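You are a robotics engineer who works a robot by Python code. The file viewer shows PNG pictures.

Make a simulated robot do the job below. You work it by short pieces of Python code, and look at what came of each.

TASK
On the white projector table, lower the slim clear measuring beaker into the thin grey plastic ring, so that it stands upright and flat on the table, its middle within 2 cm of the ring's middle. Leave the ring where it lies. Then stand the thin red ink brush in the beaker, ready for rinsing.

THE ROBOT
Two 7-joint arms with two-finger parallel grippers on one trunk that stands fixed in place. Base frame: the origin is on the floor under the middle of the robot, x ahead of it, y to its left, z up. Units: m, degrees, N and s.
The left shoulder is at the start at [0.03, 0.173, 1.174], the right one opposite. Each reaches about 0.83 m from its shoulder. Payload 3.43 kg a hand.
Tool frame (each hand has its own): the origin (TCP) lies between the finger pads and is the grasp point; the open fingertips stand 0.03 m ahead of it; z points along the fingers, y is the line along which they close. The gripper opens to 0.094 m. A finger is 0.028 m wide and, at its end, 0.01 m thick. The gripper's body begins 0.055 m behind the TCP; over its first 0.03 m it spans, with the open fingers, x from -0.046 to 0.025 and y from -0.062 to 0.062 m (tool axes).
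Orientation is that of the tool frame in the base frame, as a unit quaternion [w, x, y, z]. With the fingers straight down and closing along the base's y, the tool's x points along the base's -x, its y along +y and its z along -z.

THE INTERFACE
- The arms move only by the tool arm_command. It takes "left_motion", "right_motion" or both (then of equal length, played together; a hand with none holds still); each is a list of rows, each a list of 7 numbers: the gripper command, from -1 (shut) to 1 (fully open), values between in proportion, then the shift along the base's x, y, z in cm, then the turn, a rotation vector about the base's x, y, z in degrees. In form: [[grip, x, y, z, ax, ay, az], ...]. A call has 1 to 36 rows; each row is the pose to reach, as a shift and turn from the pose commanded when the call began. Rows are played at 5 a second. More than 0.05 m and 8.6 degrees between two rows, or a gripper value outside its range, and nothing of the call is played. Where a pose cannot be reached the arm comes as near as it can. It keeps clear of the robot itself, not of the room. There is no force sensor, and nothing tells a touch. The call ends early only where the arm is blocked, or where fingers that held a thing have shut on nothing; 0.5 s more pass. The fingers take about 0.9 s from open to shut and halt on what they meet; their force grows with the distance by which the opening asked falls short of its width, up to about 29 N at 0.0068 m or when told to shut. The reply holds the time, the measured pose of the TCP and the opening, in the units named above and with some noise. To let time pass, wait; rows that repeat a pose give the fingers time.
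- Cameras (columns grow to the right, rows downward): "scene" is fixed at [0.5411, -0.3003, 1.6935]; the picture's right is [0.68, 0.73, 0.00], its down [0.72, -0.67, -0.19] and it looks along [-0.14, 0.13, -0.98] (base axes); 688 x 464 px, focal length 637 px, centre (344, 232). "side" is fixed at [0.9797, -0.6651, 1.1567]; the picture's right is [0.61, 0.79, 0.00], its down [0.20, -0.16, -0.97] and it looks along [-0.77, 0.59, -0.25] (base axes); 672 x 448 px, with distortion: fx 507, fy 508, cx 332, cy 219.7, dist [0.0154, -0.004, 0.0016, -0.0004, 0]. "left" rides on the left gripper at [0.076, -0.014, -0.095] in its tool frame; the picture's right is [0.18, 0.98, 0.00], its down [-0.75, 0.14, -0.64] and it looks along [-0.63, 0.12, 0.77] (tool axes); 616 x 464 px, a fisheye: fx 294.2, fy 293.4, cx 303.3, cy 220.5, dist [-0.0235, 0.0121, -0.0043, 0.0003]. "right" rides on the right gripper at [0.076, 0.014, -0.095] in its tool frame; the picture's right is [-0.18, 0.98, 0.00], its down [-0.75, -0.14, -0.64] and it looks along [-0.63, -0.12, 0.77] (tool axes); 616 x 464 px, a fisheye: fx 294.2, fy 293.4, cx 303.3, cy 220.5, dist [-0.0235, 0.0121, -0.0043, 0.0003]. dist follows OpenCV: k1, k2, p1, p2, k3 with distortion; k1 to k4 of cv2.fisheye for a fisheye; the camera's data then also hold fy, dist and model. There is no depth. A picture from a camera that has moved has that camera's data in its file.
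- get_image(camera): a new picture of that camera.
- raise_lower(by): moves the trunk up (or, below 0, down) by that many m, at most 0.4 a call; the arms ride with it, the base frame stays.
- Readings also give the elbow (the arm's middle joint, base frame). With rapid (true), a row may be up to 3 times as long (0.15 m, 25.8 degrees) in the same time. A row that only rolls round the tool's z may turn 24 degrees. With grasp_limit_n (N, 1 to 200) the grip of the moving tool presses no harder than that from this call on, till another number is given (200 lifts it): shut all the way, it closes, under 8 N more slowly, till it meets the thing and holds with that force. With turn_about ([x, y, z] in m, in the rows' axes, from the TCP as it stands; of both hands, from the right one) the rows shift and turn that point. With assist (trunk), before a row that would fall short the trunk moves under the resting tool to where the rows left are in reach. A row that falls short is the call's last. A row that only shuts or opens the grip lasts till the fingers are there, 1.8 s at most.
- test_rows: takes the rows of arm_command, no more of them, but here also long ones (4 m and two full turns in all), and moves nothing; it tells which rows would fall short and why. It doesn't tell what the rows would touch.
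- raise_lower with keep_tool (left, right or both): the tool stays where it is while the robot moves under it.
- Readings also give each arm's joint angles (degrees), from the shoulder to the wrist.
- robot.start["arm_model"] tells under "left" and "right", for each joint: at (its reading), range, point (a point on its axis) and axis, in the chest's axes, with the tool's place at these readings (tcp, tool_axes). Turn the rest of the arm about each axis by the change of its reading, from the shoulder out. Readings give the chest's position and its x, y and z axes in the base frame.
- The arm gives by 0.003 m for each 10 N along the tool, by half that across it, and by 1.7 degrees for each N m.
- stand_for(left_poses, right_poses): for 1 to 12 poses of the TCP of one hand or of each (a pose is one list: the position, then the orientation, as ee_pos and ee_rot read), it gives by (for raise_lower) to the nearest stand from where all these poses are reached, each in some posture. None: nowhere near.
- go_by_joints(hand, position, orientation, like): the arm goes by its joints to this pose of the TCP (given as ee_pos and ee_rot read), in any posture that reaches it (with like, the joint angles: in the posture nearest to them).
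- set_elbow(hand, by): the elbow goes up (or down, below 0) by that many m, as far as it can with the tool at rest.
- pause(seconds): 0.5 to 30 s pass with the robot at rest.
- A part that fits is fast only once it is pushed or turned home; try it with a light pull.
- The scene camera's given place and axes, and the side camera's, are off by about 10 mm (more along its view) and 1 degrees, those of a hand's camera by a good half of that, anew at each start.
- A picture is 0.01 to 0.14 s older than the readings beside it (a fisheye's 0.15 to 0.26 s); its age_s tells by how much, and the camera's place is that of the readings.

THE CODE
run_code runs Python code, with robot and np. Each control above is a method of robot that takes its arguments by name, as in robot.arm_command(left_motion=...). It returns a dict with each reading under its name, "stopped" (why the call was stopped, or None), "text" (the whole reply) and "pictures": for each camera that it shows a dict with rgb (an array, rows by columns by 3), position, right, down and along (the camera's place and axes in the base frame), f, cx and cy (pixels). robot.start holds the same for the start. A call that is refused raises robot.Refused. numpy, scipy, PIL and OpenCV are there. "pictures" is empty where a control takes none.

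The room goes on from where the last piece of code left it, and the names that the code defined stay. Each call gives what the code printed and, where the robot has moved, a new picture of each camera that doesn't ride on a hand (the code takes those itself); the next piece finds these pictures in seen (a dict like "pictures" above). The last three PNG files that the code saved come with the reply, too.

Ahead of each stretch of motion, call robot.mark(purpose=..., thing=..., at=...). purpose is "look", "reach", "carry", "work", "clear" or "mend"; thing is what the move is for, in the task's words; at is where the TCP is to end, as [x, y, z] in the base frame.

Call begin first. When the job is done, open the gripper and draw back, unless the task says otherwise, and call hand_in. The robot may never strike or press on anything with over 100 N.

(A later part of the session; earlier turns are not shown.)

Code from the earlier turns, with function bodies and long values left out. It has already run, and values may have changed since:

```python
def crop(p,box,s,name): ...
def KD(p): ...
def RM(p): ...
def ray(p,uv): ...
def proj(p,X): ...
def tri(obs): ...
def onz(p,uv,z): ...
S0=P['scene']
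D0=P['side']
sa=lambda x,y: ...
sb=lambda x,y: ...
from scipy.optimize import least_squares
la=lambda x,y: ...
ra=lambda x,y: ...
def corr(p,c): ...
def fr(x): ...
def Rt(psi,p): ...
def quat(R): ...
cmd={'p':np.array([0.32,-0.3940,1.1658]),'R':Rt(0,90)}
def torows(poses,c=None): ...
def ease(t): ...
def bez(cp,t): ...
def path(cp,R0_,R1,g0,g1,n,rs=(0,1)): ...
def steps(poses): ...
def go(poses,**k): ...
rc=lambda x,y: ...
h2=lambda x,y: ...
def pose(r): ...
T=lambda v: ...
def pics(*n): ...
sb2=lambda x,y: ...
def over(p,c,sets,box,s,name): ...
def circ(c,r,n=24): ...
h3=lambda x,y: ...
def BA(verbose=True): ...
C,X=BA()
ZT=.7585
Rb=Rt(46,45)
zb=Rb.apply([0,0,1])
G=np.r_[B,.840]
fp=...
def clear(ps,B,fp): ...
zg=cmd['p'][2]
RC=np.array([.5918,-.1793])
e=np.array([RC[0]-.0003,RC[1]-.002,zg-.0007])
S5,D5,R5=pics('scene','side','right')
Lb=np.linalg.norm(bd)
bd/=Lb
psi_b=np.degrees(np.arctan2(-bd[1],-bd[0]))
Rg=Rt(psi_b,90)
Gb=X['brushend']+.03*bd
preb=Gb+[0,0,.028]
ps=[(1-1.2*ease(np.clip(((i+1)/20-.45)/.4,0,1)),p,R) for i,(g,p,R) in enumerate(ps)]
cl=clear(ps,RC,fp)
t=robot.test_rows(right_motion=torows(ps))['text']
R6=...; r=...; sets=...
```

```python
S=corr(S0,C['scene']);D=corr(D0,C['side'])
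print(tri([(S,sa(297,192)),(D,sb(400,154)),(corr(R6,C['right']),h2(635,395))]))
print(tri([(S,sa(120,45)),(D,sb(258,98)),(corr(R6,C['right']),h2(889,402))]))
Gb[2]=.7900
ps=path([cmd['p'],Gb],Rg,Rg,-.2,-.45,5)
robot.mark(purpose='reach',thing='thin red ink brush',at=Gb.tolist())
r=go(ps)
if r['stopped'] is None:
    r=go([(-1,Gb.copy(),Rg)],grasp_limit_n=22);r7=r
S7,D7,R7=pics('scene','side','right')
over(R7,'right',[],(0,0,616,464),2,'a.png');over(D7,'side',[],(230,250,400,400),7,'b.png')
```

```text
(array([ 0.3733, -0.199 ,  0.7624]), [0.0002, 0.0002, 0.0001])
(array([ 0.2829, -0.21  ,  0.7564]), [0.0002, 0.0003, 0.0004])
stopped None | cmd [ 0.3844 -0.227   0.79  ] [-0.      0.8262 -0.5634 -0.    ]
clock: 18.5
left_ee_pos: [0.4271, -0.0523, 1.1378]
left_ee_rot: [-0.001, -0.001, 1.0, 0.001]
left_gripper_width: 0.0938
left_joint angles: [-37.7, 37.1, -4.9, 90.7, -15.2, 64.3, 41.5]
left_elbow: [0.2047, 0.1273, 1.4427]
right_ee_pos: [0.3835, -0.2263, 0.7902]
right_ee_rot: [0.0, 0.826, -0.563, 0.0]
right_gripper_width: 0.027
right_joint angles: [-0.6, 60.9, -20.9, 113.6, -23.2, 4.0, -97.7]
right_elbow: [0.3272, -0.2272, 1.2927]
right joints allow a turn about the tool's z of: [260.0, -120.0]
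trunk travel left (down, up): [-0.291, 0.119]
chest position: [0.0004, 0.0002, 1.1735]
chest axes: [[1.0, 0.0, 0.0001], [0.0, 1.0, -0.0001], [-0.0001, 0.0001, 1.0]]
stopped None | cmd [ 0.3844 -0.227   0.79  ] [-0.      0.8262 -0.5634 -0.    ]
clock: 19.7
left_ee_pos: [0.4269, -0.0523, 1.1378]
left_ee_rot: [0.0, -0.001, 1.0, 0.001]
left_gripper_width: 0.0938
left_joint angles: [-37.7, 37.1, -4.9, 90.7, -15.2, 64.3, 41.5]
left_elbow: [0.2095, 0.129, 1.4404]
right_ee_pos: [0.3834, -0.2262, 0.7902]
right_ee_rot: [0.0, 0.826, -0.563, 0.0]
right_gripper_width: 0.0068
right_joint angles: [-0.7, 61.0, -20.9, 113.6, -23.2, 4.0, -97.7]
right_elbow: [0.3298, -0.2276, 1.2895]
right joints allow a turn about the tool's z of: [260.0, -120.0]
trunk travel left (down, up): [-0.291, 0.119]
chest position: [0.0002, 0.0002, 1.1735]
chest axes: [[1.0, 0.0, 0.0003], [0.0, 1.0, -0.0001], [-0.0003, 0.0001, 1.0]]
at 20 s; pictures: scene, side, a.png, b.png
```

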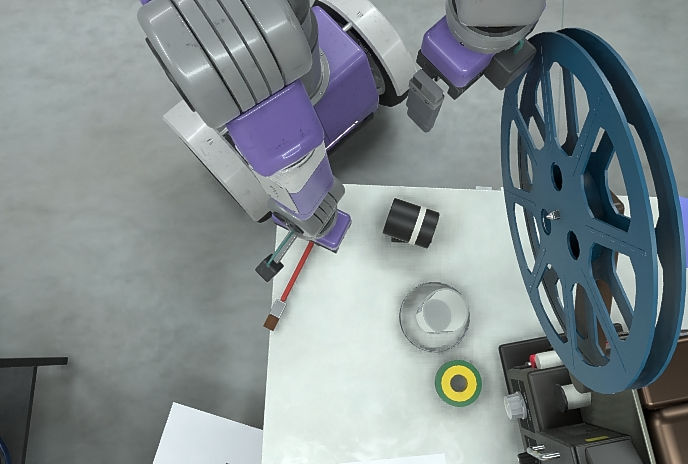

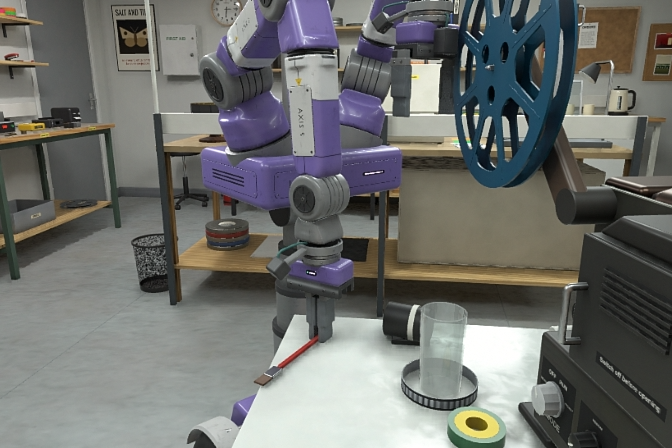

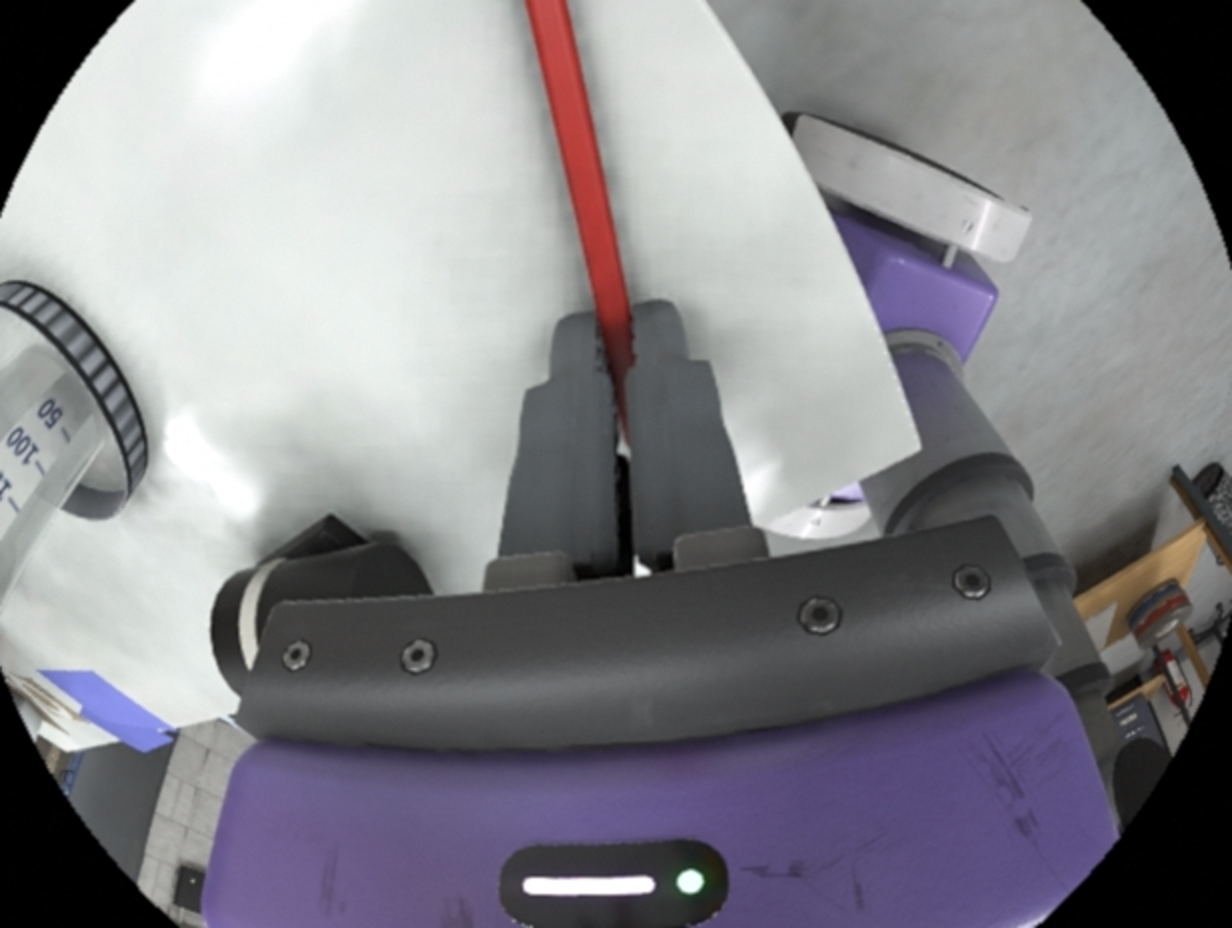

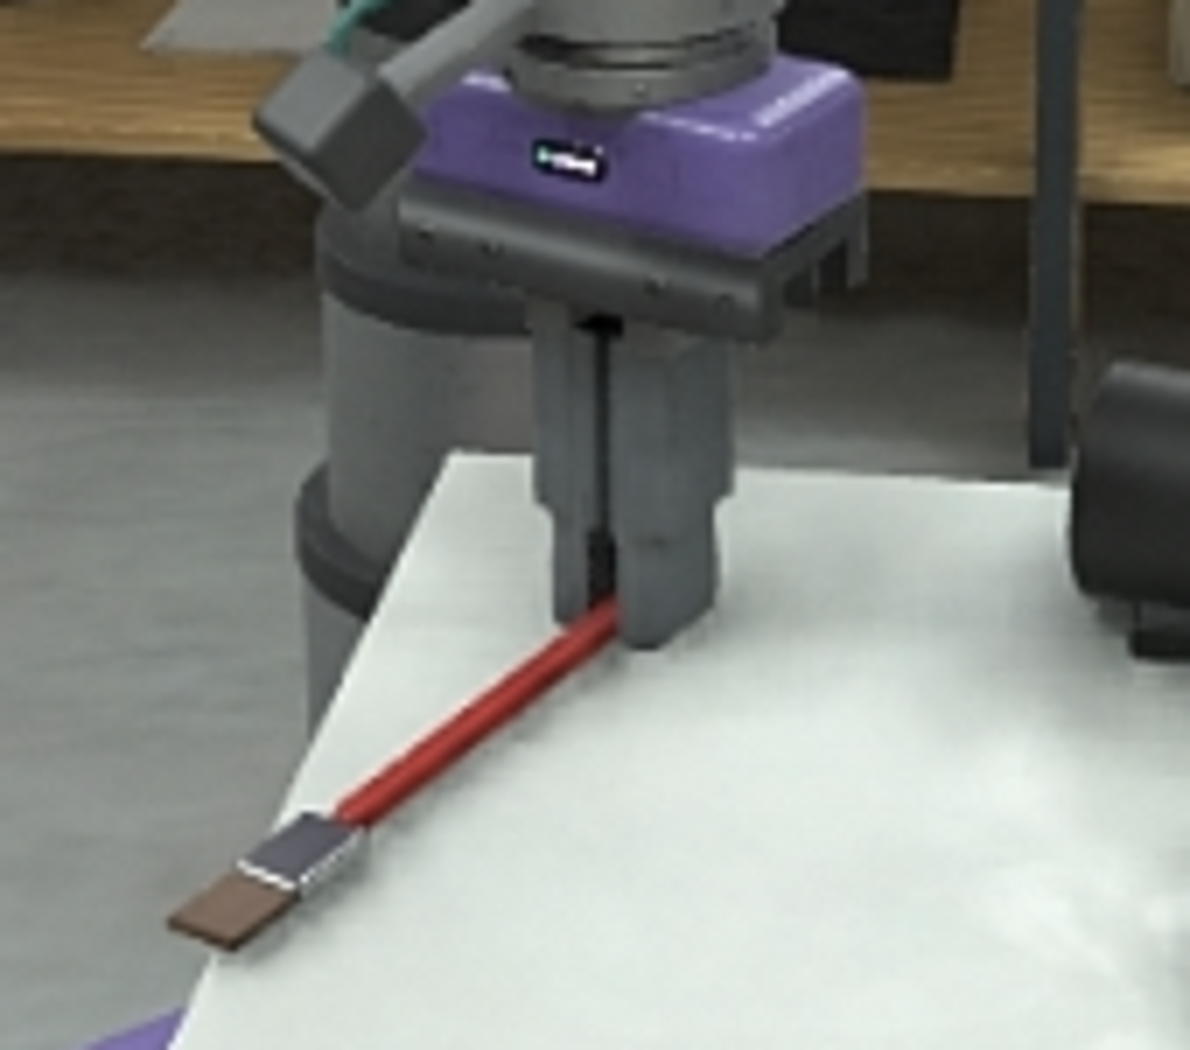

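```python
p7,R7_=pose(r7)
tipT=R7_.inv().apply(X['tip']-p7);endT=R7_.inv().apply(X['brushend']-p7);ferT=R7_.inv().apply(X['ferrule']-p7);print(tipT,endT)
s=least_squares(fr,[.573,-.1,1.173,1.0,.15]);reel=s.x;print(reel)
BC=onz(S,sa(780,566),.8695)[:2];print('beaker top',BC,'ring',RC)
nr=np.array([np.cos(reel[3]),np.sin(reel[3]),0])
hand=np.array([[x,y,z] for x in(-.016,.016) for y in(-.02,.02) for z in(.03,0,-.03)]+[[x,y,z] for x in(-.05,.035) for y in(-.062,0,.062) for z in(-.055,-.12)]+[[.09,y,z] for y in(0,.03) for z in(-.09,-.12)]+[list(endT)])
def dreel(w):
    v=w-reel[:3];a=v@nr;rad=np.linalg.norm(v-np.outer(a,nr),axis=1);return np.hypot(np.minimum(a,0),np.maximum(rad-reel[4],0)).min()
PSI=62
fw=np.array([np.cos(np.radians(PSI)),np.sin(np.radians(PSI)),0])
Ra=Rt(PSI,3);pa=np.r_[BC,.890]-Ra.apply(tipT)
ps=path([cmd['p'],cmd['p']+[0,0,.17],pa-.12*fw+[0,0,.005],pa],Rg,Ra,-1,-1,22,rs=(.1,.95))
print(steps(ps))
for g,p,R in ps:
    tp=p+R.apply(tipT);print(p,'tip',tp,round(np.linalg.norm(tp[:2]-BC),3),'reel',round(dreel(p+R.apply(hand)),3))
print(robot.test_rows(right_motion=torows(ps))['text'])
```

```text
[ 0.1557 -0.0006  0.0291] [-0.0289 -0.0007  0.0277]
[ 0.58   -0.101   1.1808  1.0127  0.1504]
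beaker top [ 0.5914 -0.1786] ring [ 0.5918 -0.1793]
(np.float64(0.026448284755380642), np.float64(7.818068572223495))
[ 0.3844 -0.227   0.7931] tip [ 0.4419 -0.3717  0.764 ] 0.244 reel 0.189
[ 0.3846 -0.2271  0.8018] tip [ 0.4421 -0.3718  0.7727] 0.244 reel 0.183
[ 0.3854 -0.2275  0.8153] tip [ 0.4424 -0.3722  0.785 ] 0.244 reel 0.174
[ 0.3874 -0.2285  0.8327] tip [ 0.4424 -0.373   0.7979] 0.245 reel 0.165
[ 0.3912 -0.2303  0.853 ] tip [ 0.4428 -0.374   0.8106] 0.245 reel 0.156
[ 0.3971 -0.233   0.8752] tip [ 0.4443 -0.3748  0.8227] 0.245 reel 0.153
[ 0.4054 -0.2364  0.8984] tip [ 0.4475 -0.3748  0.8337] 0.243 reel 0.158
[ 0.4163 -0.2405  0.9216] tip [ 0.4528 -0.3734  0.8435] 0.239 reel 0.152
[ 0.4296 -0.2447  0.9441] tip [ 0.4602 -0.3698  0.8518] 0.232 reel 0.153
[ 0.4449 -0.2486  0.9651] tip [ 0.4699 -0.3633  0.8587] 0.221 reel 0.158
[ 0.4616 -0.2516  0.9842] tip [ 0.4815 -0.3536  0.8646] 0.207 reel 0.162
[ 0.4791 -0.2531  1.0007] tip [ 0.4947 -0.3404  0.8695] 0.188 reel 0.148
[ 0.4966 -0.2526  1.0146] tip [ 0.5089 -0.3239  0.8737] 0.167 reel 0.135
[ 0.5136 -0.25    1.0258] tip [ 0.5235 -0.3046  0.8774] 0.143 reel 0.123
[ 0.5292 -0.2451  1.0342] tip [ 0.5379 -0.2831  0.8807] 0.117 reel 0.112
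[ 0.5431 -0.2381  1.0402] tip [ 0.5513 -0.2607  0.8836] 0.091 reel 0.099
[ 0.555  -0.2297  1.044 ] tip [ 0.5633 -0.2384  0.8861] 0.066 reel 0.087
[ 0.5645 -0.2204  1.0462] tip [ 0.5735 -0.2178  0.888 ] 0.043 reel 0.076
[ 0.5718 -0.2115  1.0471] tip [ 0.5815 -0.2002  0.8893] 0.024 reel 0.065
[ 0.577  -0.2038  1.0472] tip [ 0.5871 -0.1873  0.89  ] 0.01 reel 0.057
[ 0.58   -0.1986  1.0471] tip [ 0.5903 -0.1805  0.8901] 0.002 reel 0.051
[ 0.581  -0.1967  1.0471] tip [ 0.5914 -0.1786  0.89  ] 0.0 reel 0.049
every row is in reach
at 20 s; pictures: scene, side
```

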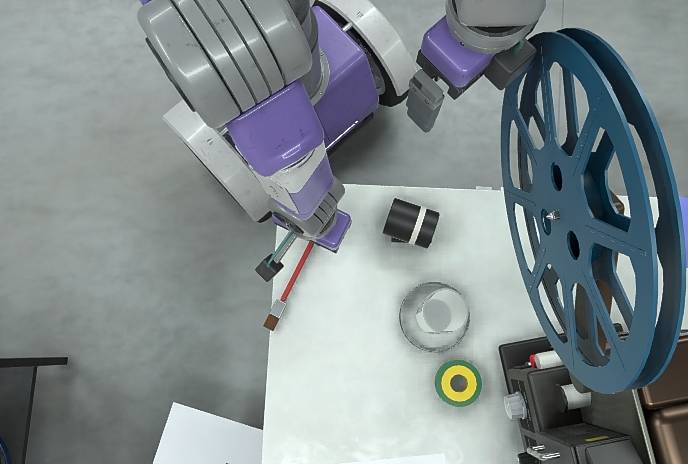

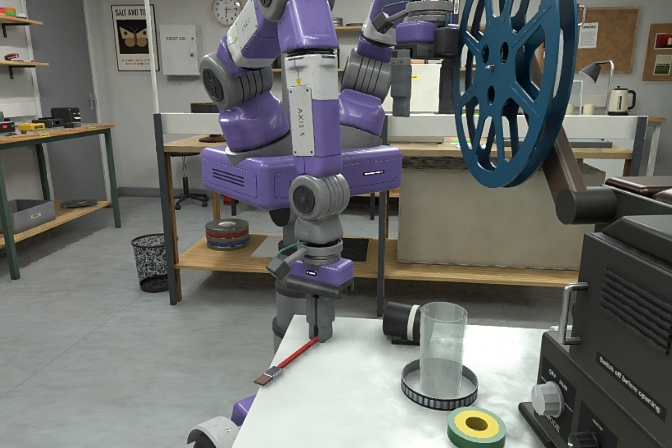

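```python
Rf=Rt(PSI,22);pf=np.r_[BC,.765]-.019*fw-Rf.apply(tipT)
robot.mark(purpose='carry',thing='thin red ink brush',at=pf.tolist())
r=go(ps);r8=r
S8,D8,R8,L8=pics('scene','side','right','left')
p1,Rr1=pose(r)
sets=[circ(np.r_[BC,.8695],.0305),[T(tipT),T(endT),T(ferT)]]
over(L8,'left',sets,(50,50,350,300),4,'a.png');over(D8,'side',sets,(330,140,560,430),4,'b.png');over(S8,'scene',sets,(370,250,560,400),6,'c.png')
```

```text
stopped None | cmd [ 0.581  -0.1967  1.0471] [-0.59    0.3736 -0.6218 -0.3545]
clock: 24.4
left_ee_pos: [0.4271, -0.0524, 1.1377]
left_ee_rot: [-0.001, -0.001, 1.0, 0.001]
left_gripper_width: 0.0938
left_joint angles: [-37.7, 37.1, -4.9, 90.7, -15.2, 64.3, 41.5]
left_elbow: [0.2095, 0.1293, 1.4367]
right_ee_pos: [0.5814, -0.1969, 1.046]
right_ee_rot: [0.589, -0.373, 0.623, 0.354]
right_gripper_width: 0.0068
right_joint angles: [54.9, 65.5, 47.1, 82.8, 38.0, 48.4, -127.8]
right_elbow: [0.2276, -0.4325, 1.1972]
right joints allow a turn about the tool's z of: [310.0, -100.0]
trunk travel left (down, up): [-0.291, 0.119]
chest position: [0.0005, 0.0, 1.1733]
chest axes: [[1.0, 0.0, 0.0], [0.0, 1.0, 0.0], [0.0, 0.0, 1.0]]
at 24 s; pictures: scene, side, a.png, b.png, c.png
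```

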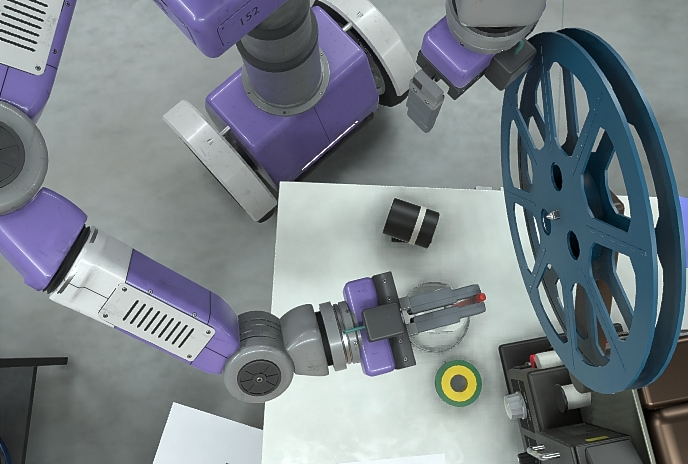

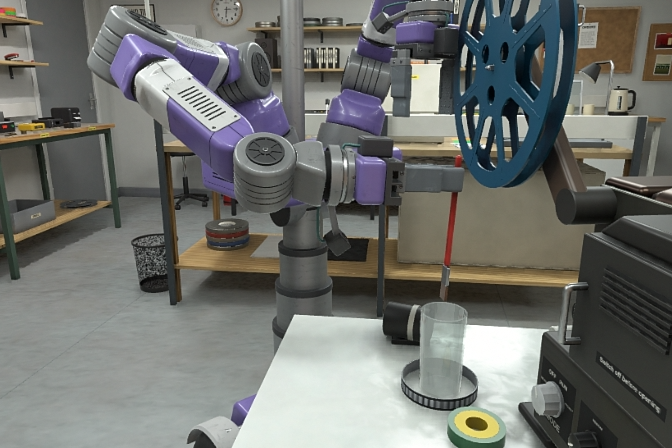

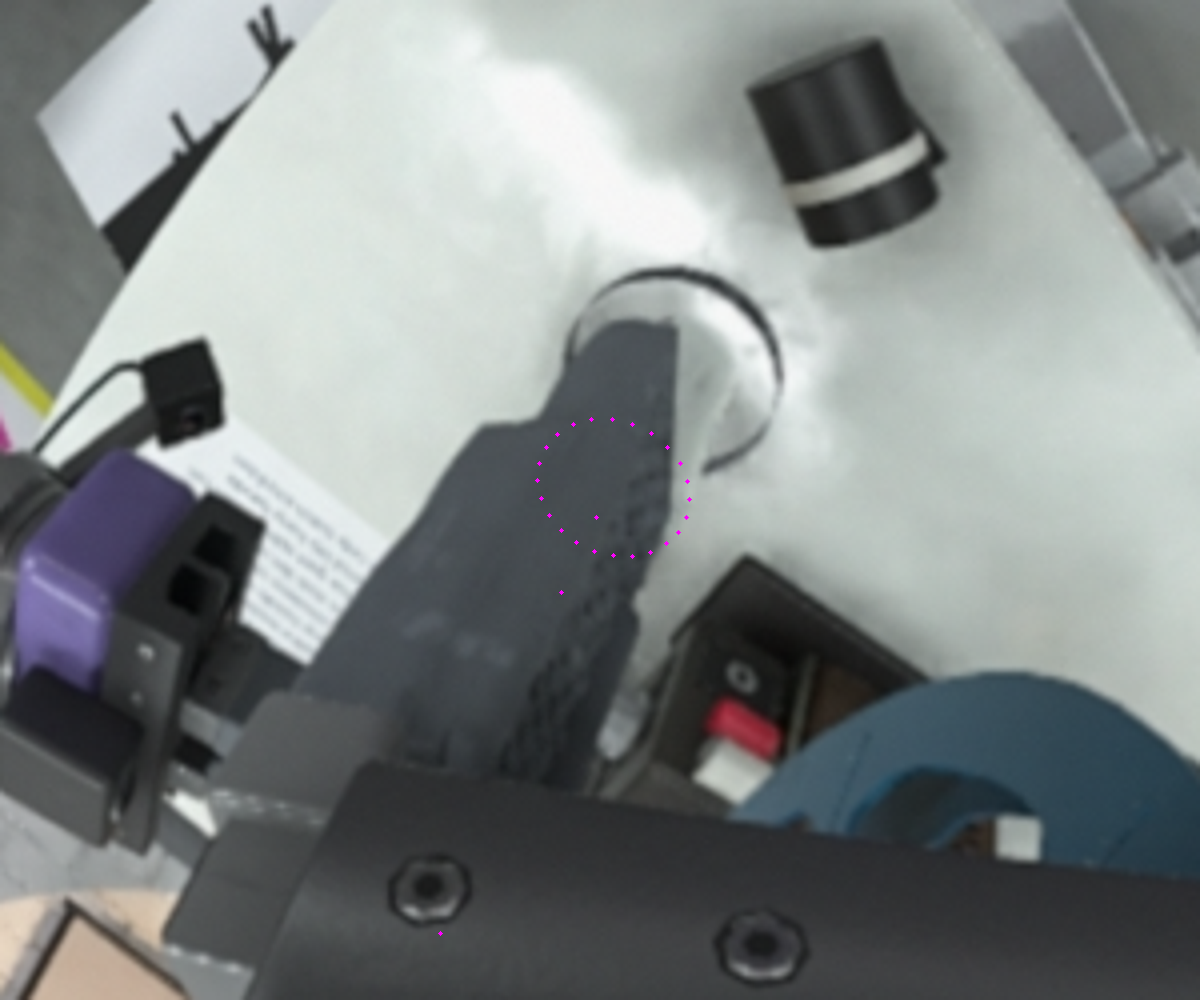

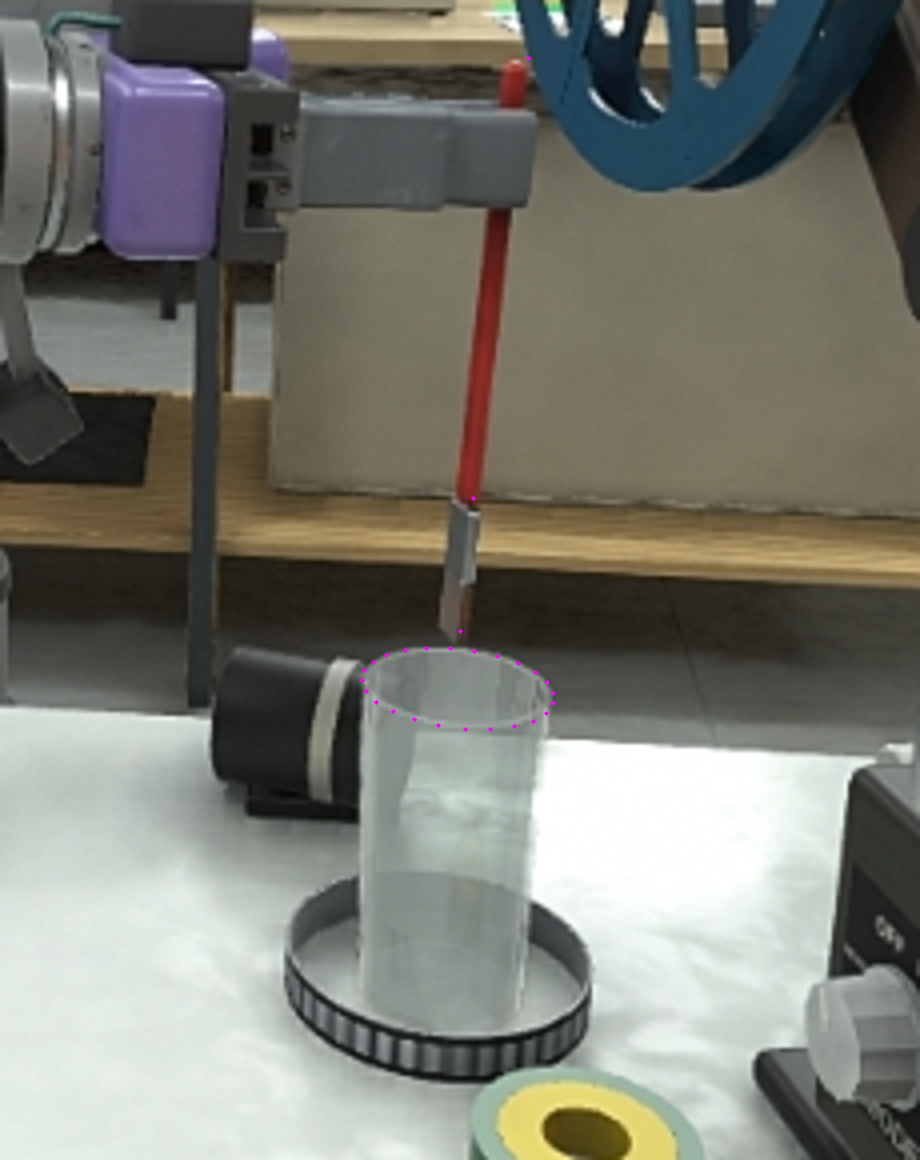

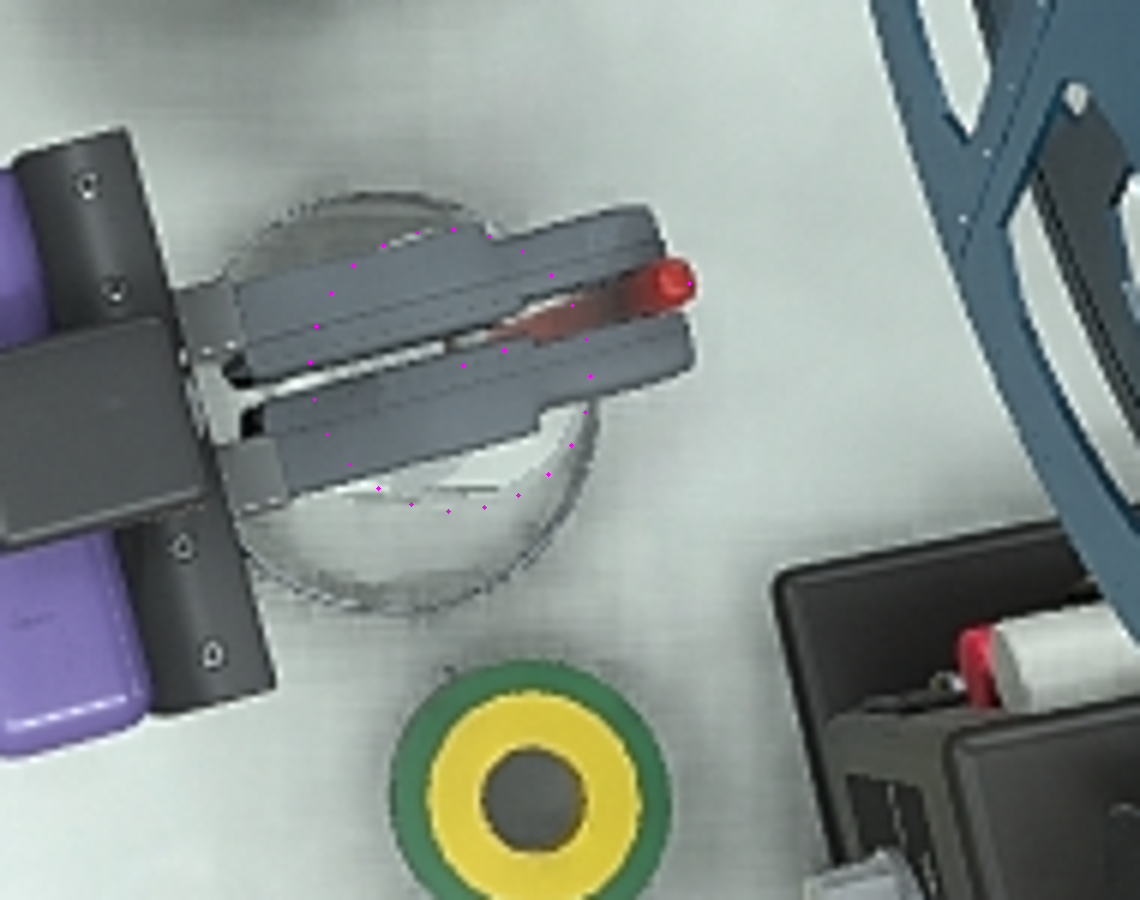

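```python
def onplane(p,uv,o_,n):
    o,d=ray(p,uv);return o+d*((o_-o)@n)/(d@n)
ny=Rr1.apply([0,1,0])
for uv in [(330+454/4-.5,140+636/4-.5),(330+515/4-.5,140+62/4-.5)]: print(Rr1.inv().apply(onplane(D,uv,p1,ny)-p1))
tipT=np.array([.156,-.0003,.0275]);endT=np.array([-.029,0,.0245])
Rf=Rt(PSI,21)
t0=cmd['p']+cmd['R'].apply(tipT);t1=np.r_[BC,.7648]-.018*fw
ps=[];n=12
for i in range(1,n+1):
    u=ease(i/n);k=u**2
    R=Rt(PSI,3+18*k);tp=np.r_[t0[:2]+(t1-t0)[:2]*u,t0[2]+(t1[2]-t0[2])*u];p=tp-R.apply(tipT);ps.append((-1,p,R))
    en=p+R.apply(endT);rim=tp+(en-tp)*(.8695-tp[2])/(en[2]-tp[2])
    print(p,round(tp[2],3),'rim off',round((rim[:2]-BC)@fw[:2],4),'reel',round(dreel(p+R.apply(hand)),3))
cl=clear(ps,BC,hand);print(cl,steps(ps))
t=robot.test_rows(right_motion=torows(ps))['text'];print(t)
if 'every row' in t and cl.min()>.012 and min(dreel(p+R.apply(hand)) for _,p,R in ps)>.035:
    robot.mark(purpose='carry',thing='thin red ink brush',at=ps[-1][1].tolist())
    r=go(ps);r9=r
    S9,D9,R9=pics('scene','side','right')
    p1,Rr1=pose(r)
    sets=[circ(np.r_[BC,.8695],.0305),[T(tipT),T(endT)]]
    over(R9,'right',sets,(0,0,616,464),2,'a.png');over(D9,'side',sets,(350,240,520,420),6,'b.png');over(S9,'scene',sets,(370,250,560,400),6,'c.png')
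```

```text
[0.1576 0.     0.0276]
[-0.0275 -0.      0.0241]
[ 0.5809 -0.197   1.0446] 0.887 rim off -0.0025 reel 0.049
[ 0.5806 -0.1976  1.0378] 0.881 rim off -0.0032 reel 0.05
[ 0.5804 -0.1979  1.0277] 0.87 rim off -0.0042 reel 0.05
[ 0.5807 -0.1976  1.015 ] 0.857 rim off -0.0051 reel 0.052
[ 0.5815 -0.196   1.0007] 0.843 rim off -0.0056 reel 0.051
[ 0.5831 -0.1931  0.9856] 0.827 rim off -0.0049 reel 0.053
[ 0.5854 -0.1888  0.9702] 0.812 rim off -0.0026 reel 0.058
[ 0.5883 -0.1835  0.9554] 0.797 rim off 0.0016 reel 0.067
[ 0.5913 -0.1779  0.9419] 0.784 rim off 0.0072 reel 0.078
[ 0.5941 -0.1727  0.9308] 0.774 rim off 0.0133 reel 0.088
[ 0.5961 -0.169   0.9231] 0.767 rim off 0.0183 reel 0.095
[ 0.5968 -0.1676  0.9203] 0.765 rim off 0.0203 reel 0.095
[0.1239 0.1198 0.1141 0.1077 0.1014 0.0956 0.0793 0.0631 0.0484 0.0365
 0.029  0.0265] (np.float64(0.016094233456071343), np.float64(2.937909915123458))
every row is in reach
stopped None | cmd [ 0.5968 -0.1676  0.9203] [ 0.4855 -0.4245  0.7064  0.2917]
clock: 27.1
left_ee_pos: [0.4269, -0.0523, 1.1379]
left_ee_rot: [0.0, -0.001, 1.0, 0.001]
left_gripper_width: 0.0938
left_joint angles: [-37.7, 37.1, -4.9, 90.7, -15.2, 64.4, 41.5]
left_elbow: [0.2095, 0.1293, 1.4367]
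right_ee_pos: [0.5955, -0.1685, 0.9218]
right_ee_rot: [0.486, -0.423, 0.707, 0.292]
right_gripper_width: 0.0068
right_joint angles: [43.9, 71.7, 34.1, 75.5, 32.3, 39.0, -125.9]
right_elbow: [0.2703, -0.388, 1.1729]
right joints allow a turn about the tool's z of: [310.0, -100.0]
trunk travel left (down, up): [-0.291, 0.119]
chest position: [0.0002, -0.001, 1.1736]
chest axes: [[1.0, 0.0, 0.0002], [0.0, 1.0, -0.0001], [-0.0002, 0.0001, 1.0]]
at 27 s; pictures: scene, side, a.png, b.png, c.png
```

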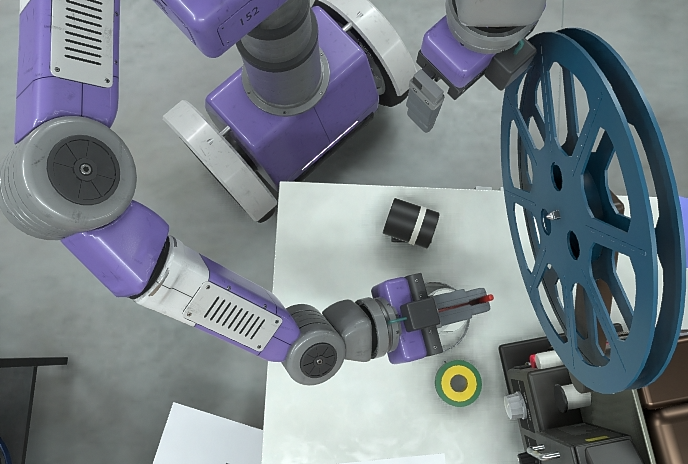

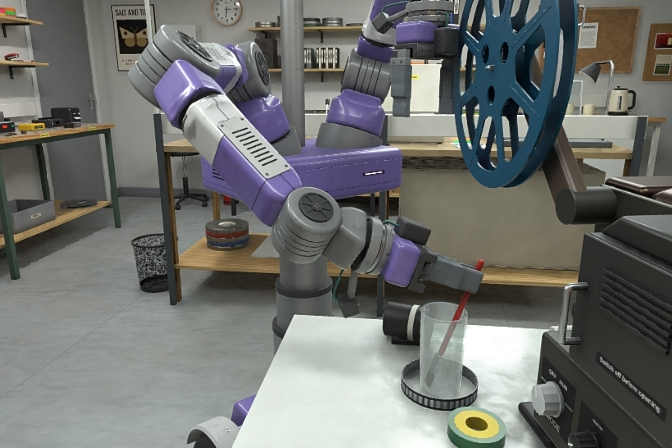

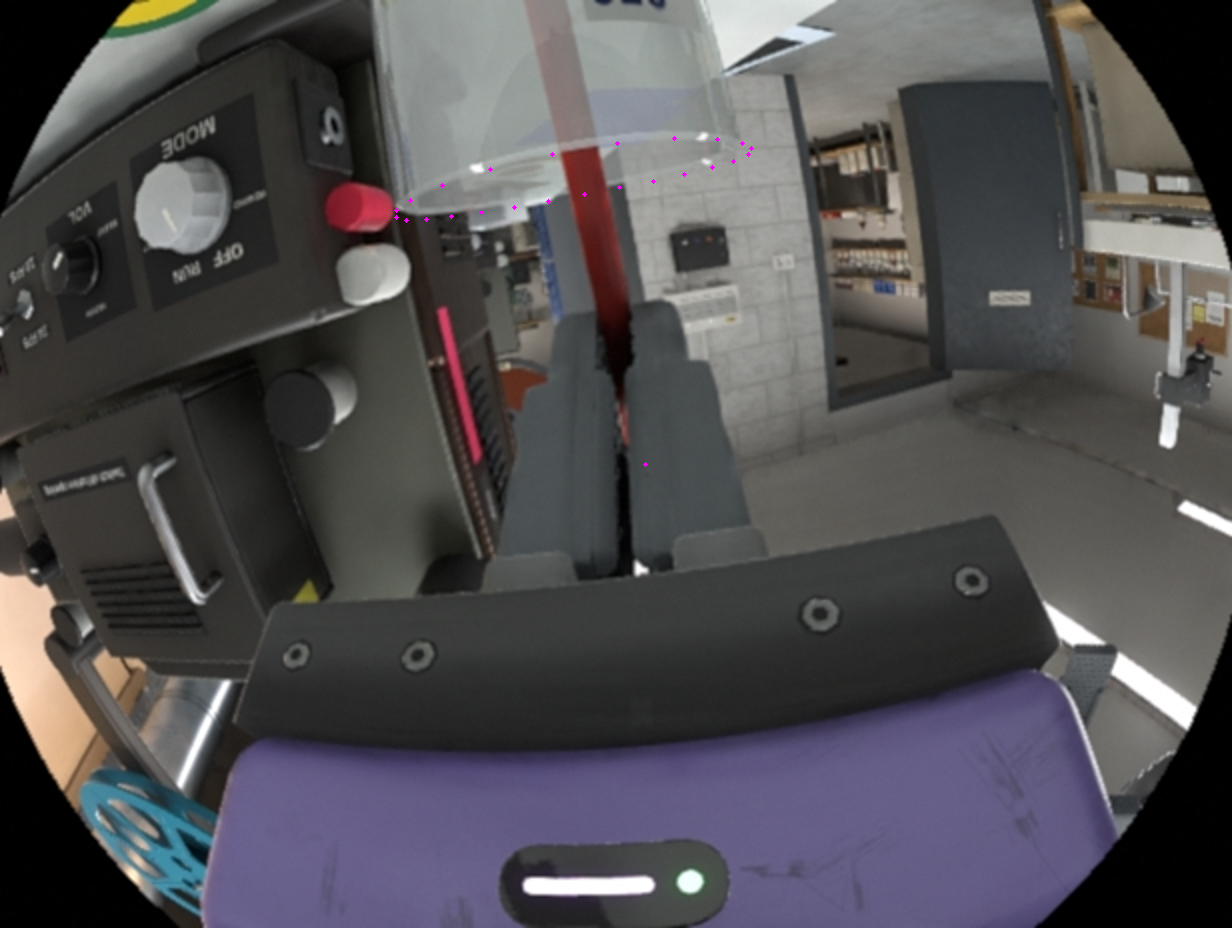

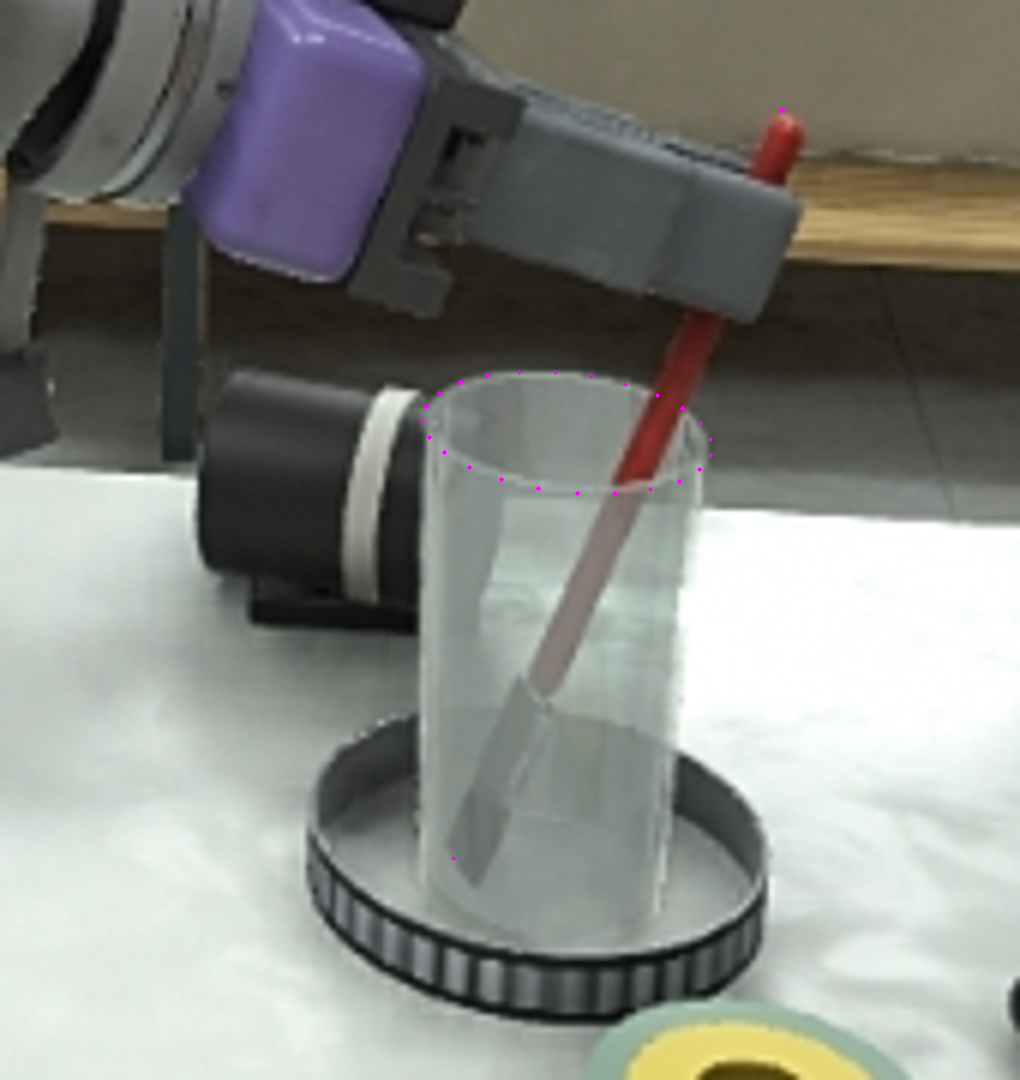

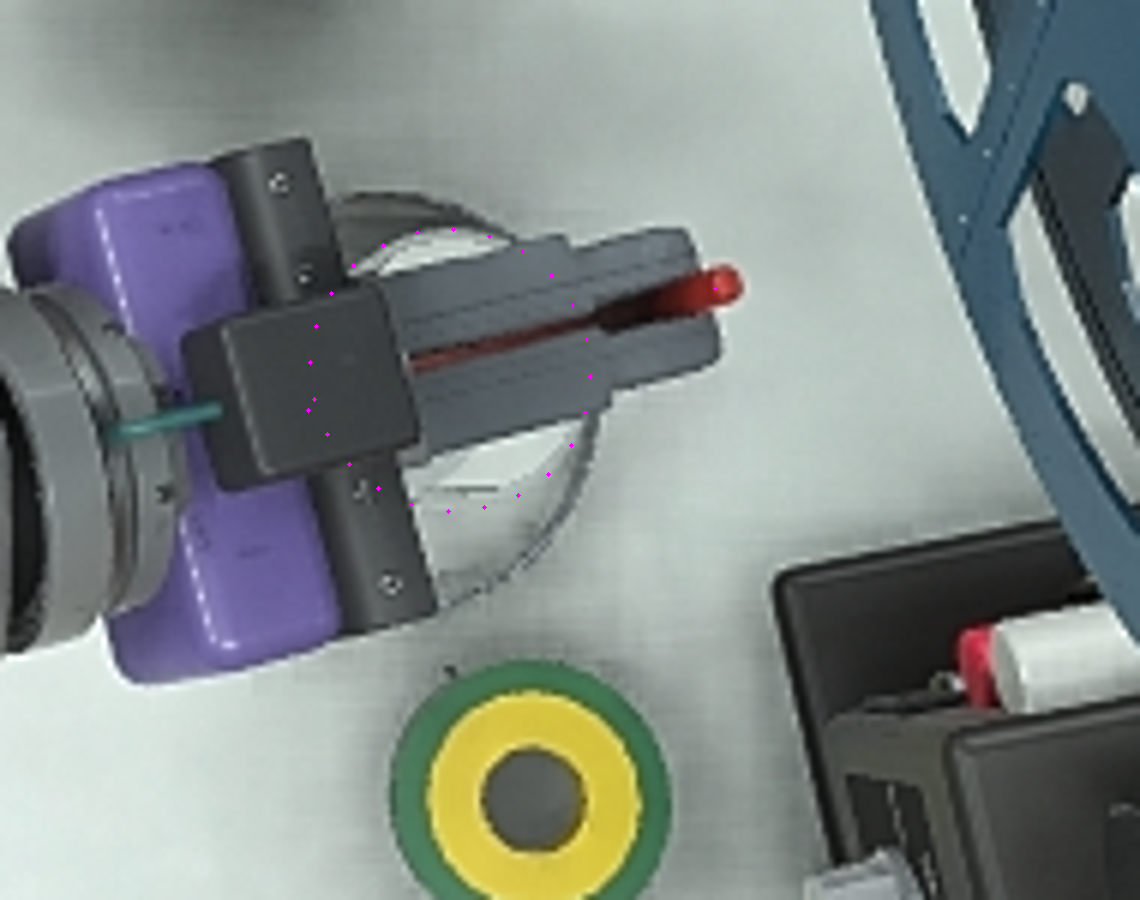

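```python
a=cmd['p'].copy();Rf=cmd['R'];e=a-.14*Rf.apply([0,0,1])
ps=[(-.3,a,Rf)]+path([a,e],Rf,Rf,-.3,1,7)
t=robot.test_rows(right_motion=torows(ps))['text'];print(t)
if 'every row' in t:
    robot.mark(purpose='clear',thing='thin red ink brush',at=e.tolist())
    r=go(ps)
SA,DA,RA=pics('scene','side','right')
sets=[circ(np.r_[RC,.8695],.0305),circ(np.r_[RC,ZT],.0275),circ(X['ringtop'],.0505)]
over(RA,'right',sets,(0,0,616,464),2,'a.png');over(DA,'side',sets,(350,240,520,420),6,'b.png');over(SA,'scene',sets,(370,250,560,400),6,'c.png')
```

```text
every row is in reach
stopped None | cmd [ 0.5355 -0.283   0.9705] [ 0.4855 -0.4245  0.7064  0.2917]
clock: 29.8
left_ee_pos: [0.4271, -0.0525, 1.1377]
left_ee_rot: [-0.001, -0.001, 1.0, 0.001]
left_gripper_width: 0.0938
left_joint angles: [-37.7, 37.1, -4.9, 90.7, -15.2, 64.4, 41.5]
left_elbow: [0.2095, 0.1293, 1.4367]
right_ee_pos: [0.5352, -0.2815, 0.9701]
right_ee_rot: [0.485, -0.424, 0.708, 0.29]
right_gripper_width: 0.0941
right_joint angles: [57.0, 59.2, 34.0, 81.9, 29.9, 51.2, -125.4]
right_elbow: [0.2054, -0.4404, 1.2245]
right joints allow a turn about the tool's z of: [320.0, -100.0]
trunk travel left (down, up): [-0.291, 0.119]
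chest position: [0.0004, -0.0011, 1.1735]
chest axes: [[1.0, 0.0, 0.0], [0.0, 1.0, 0.0], [0.0, 0.0, 1.0]]
at 30 s; pictures: scene, side, a.png, b.png, c.png
```

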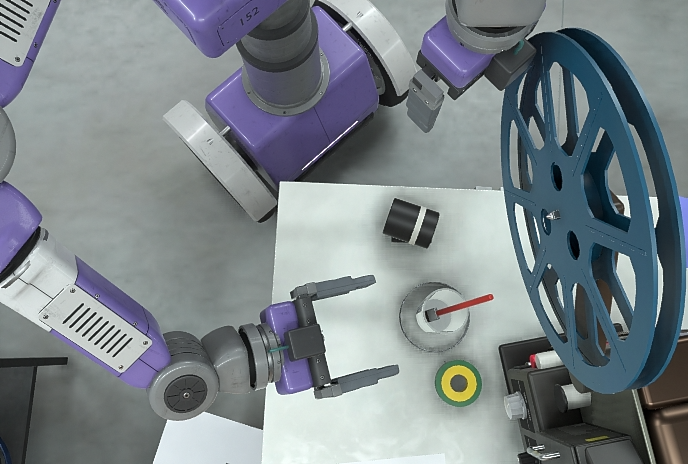

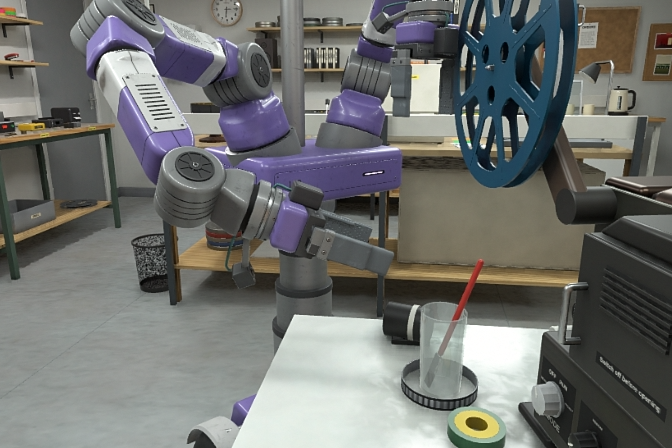

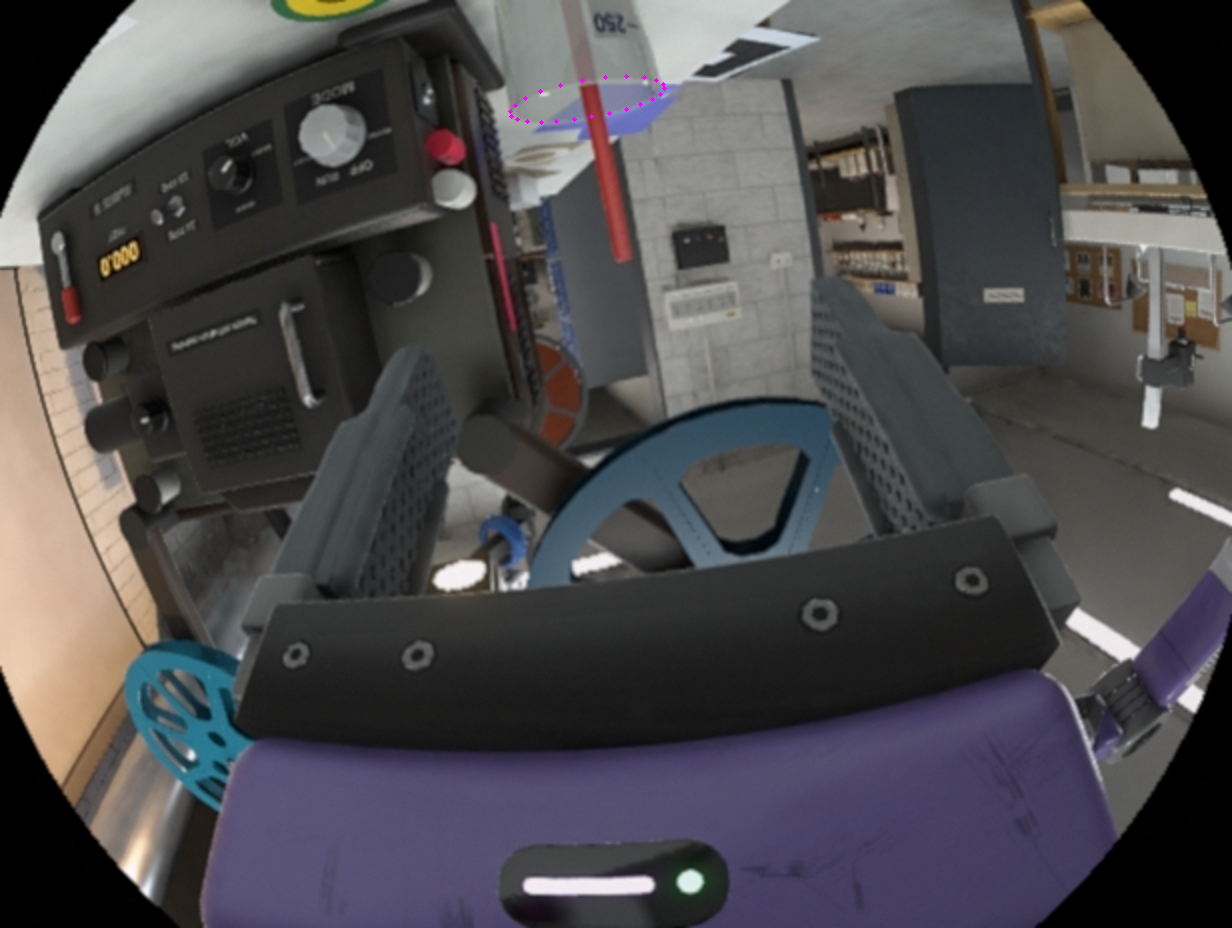

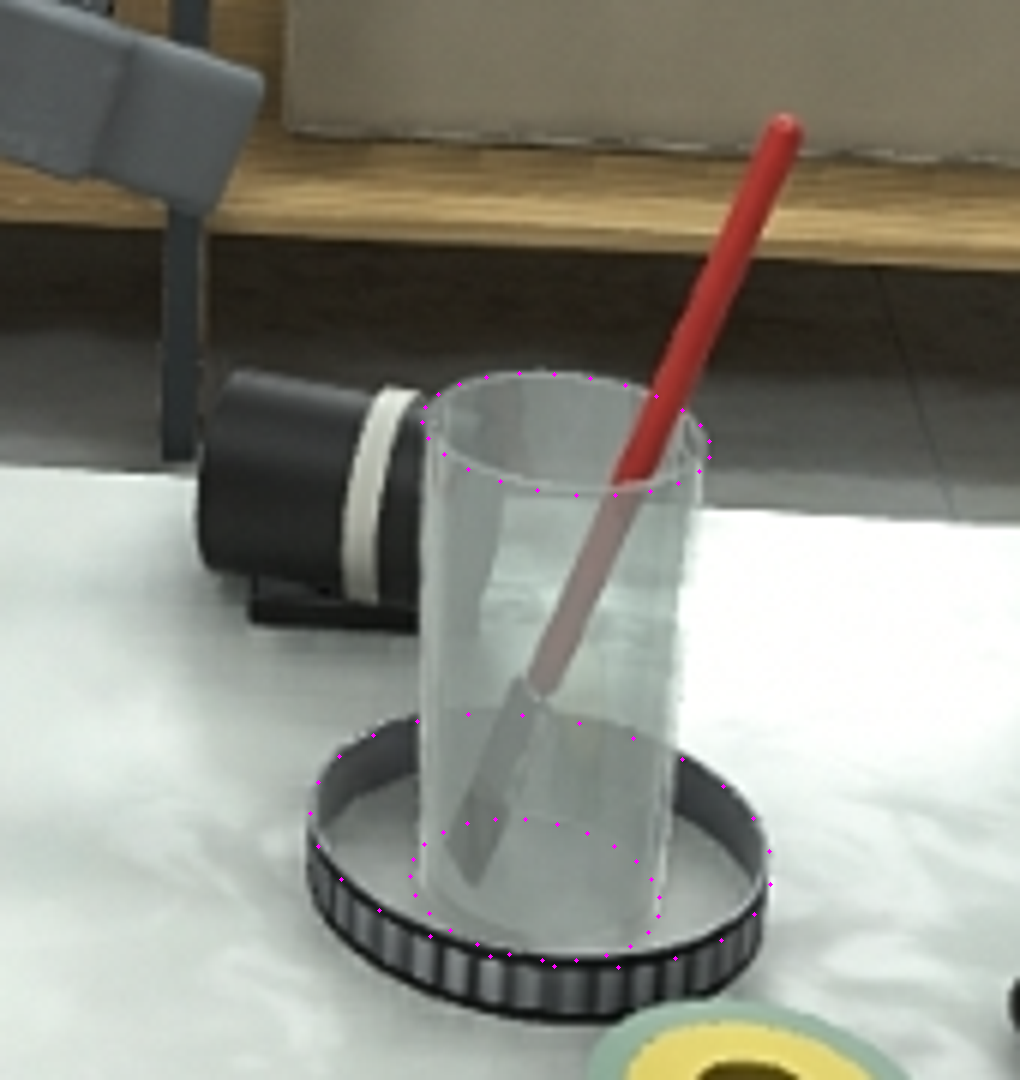

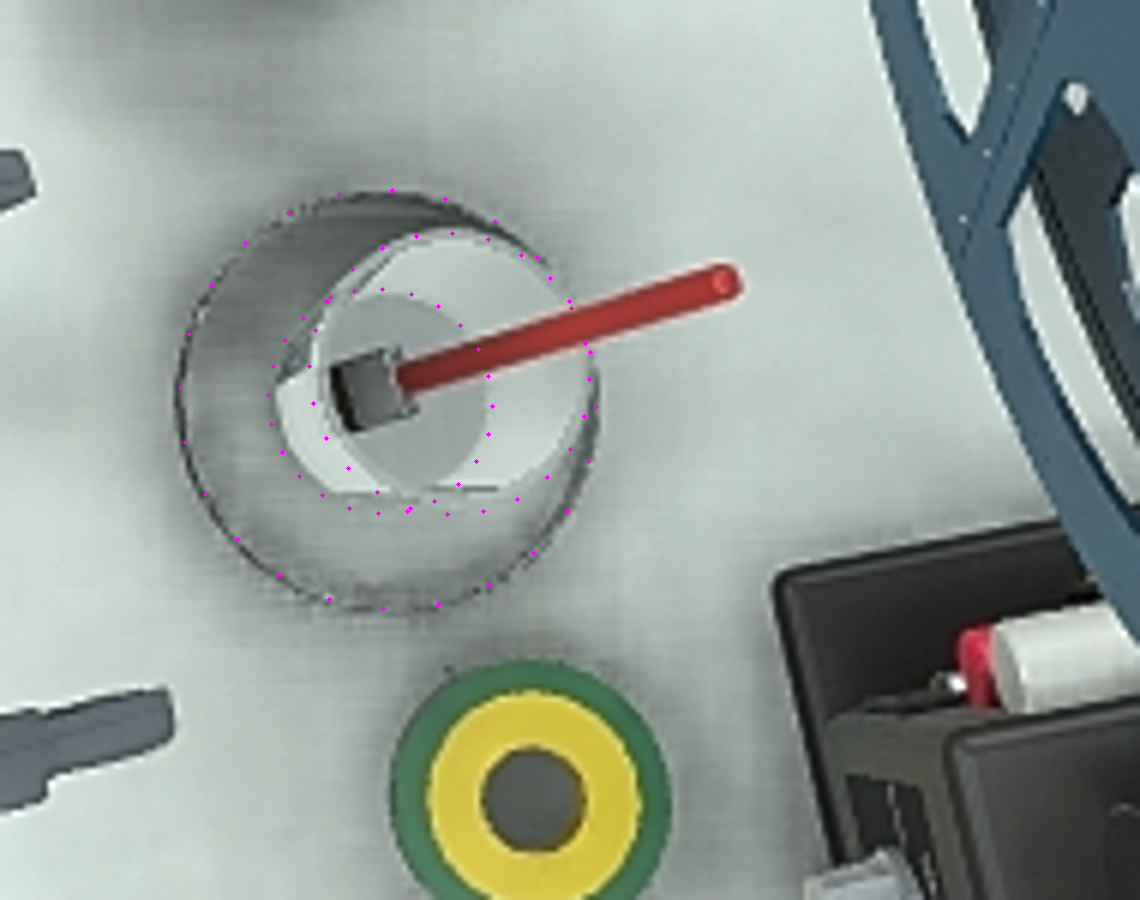

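Request:
hand_in()

```text
Handed in.
```

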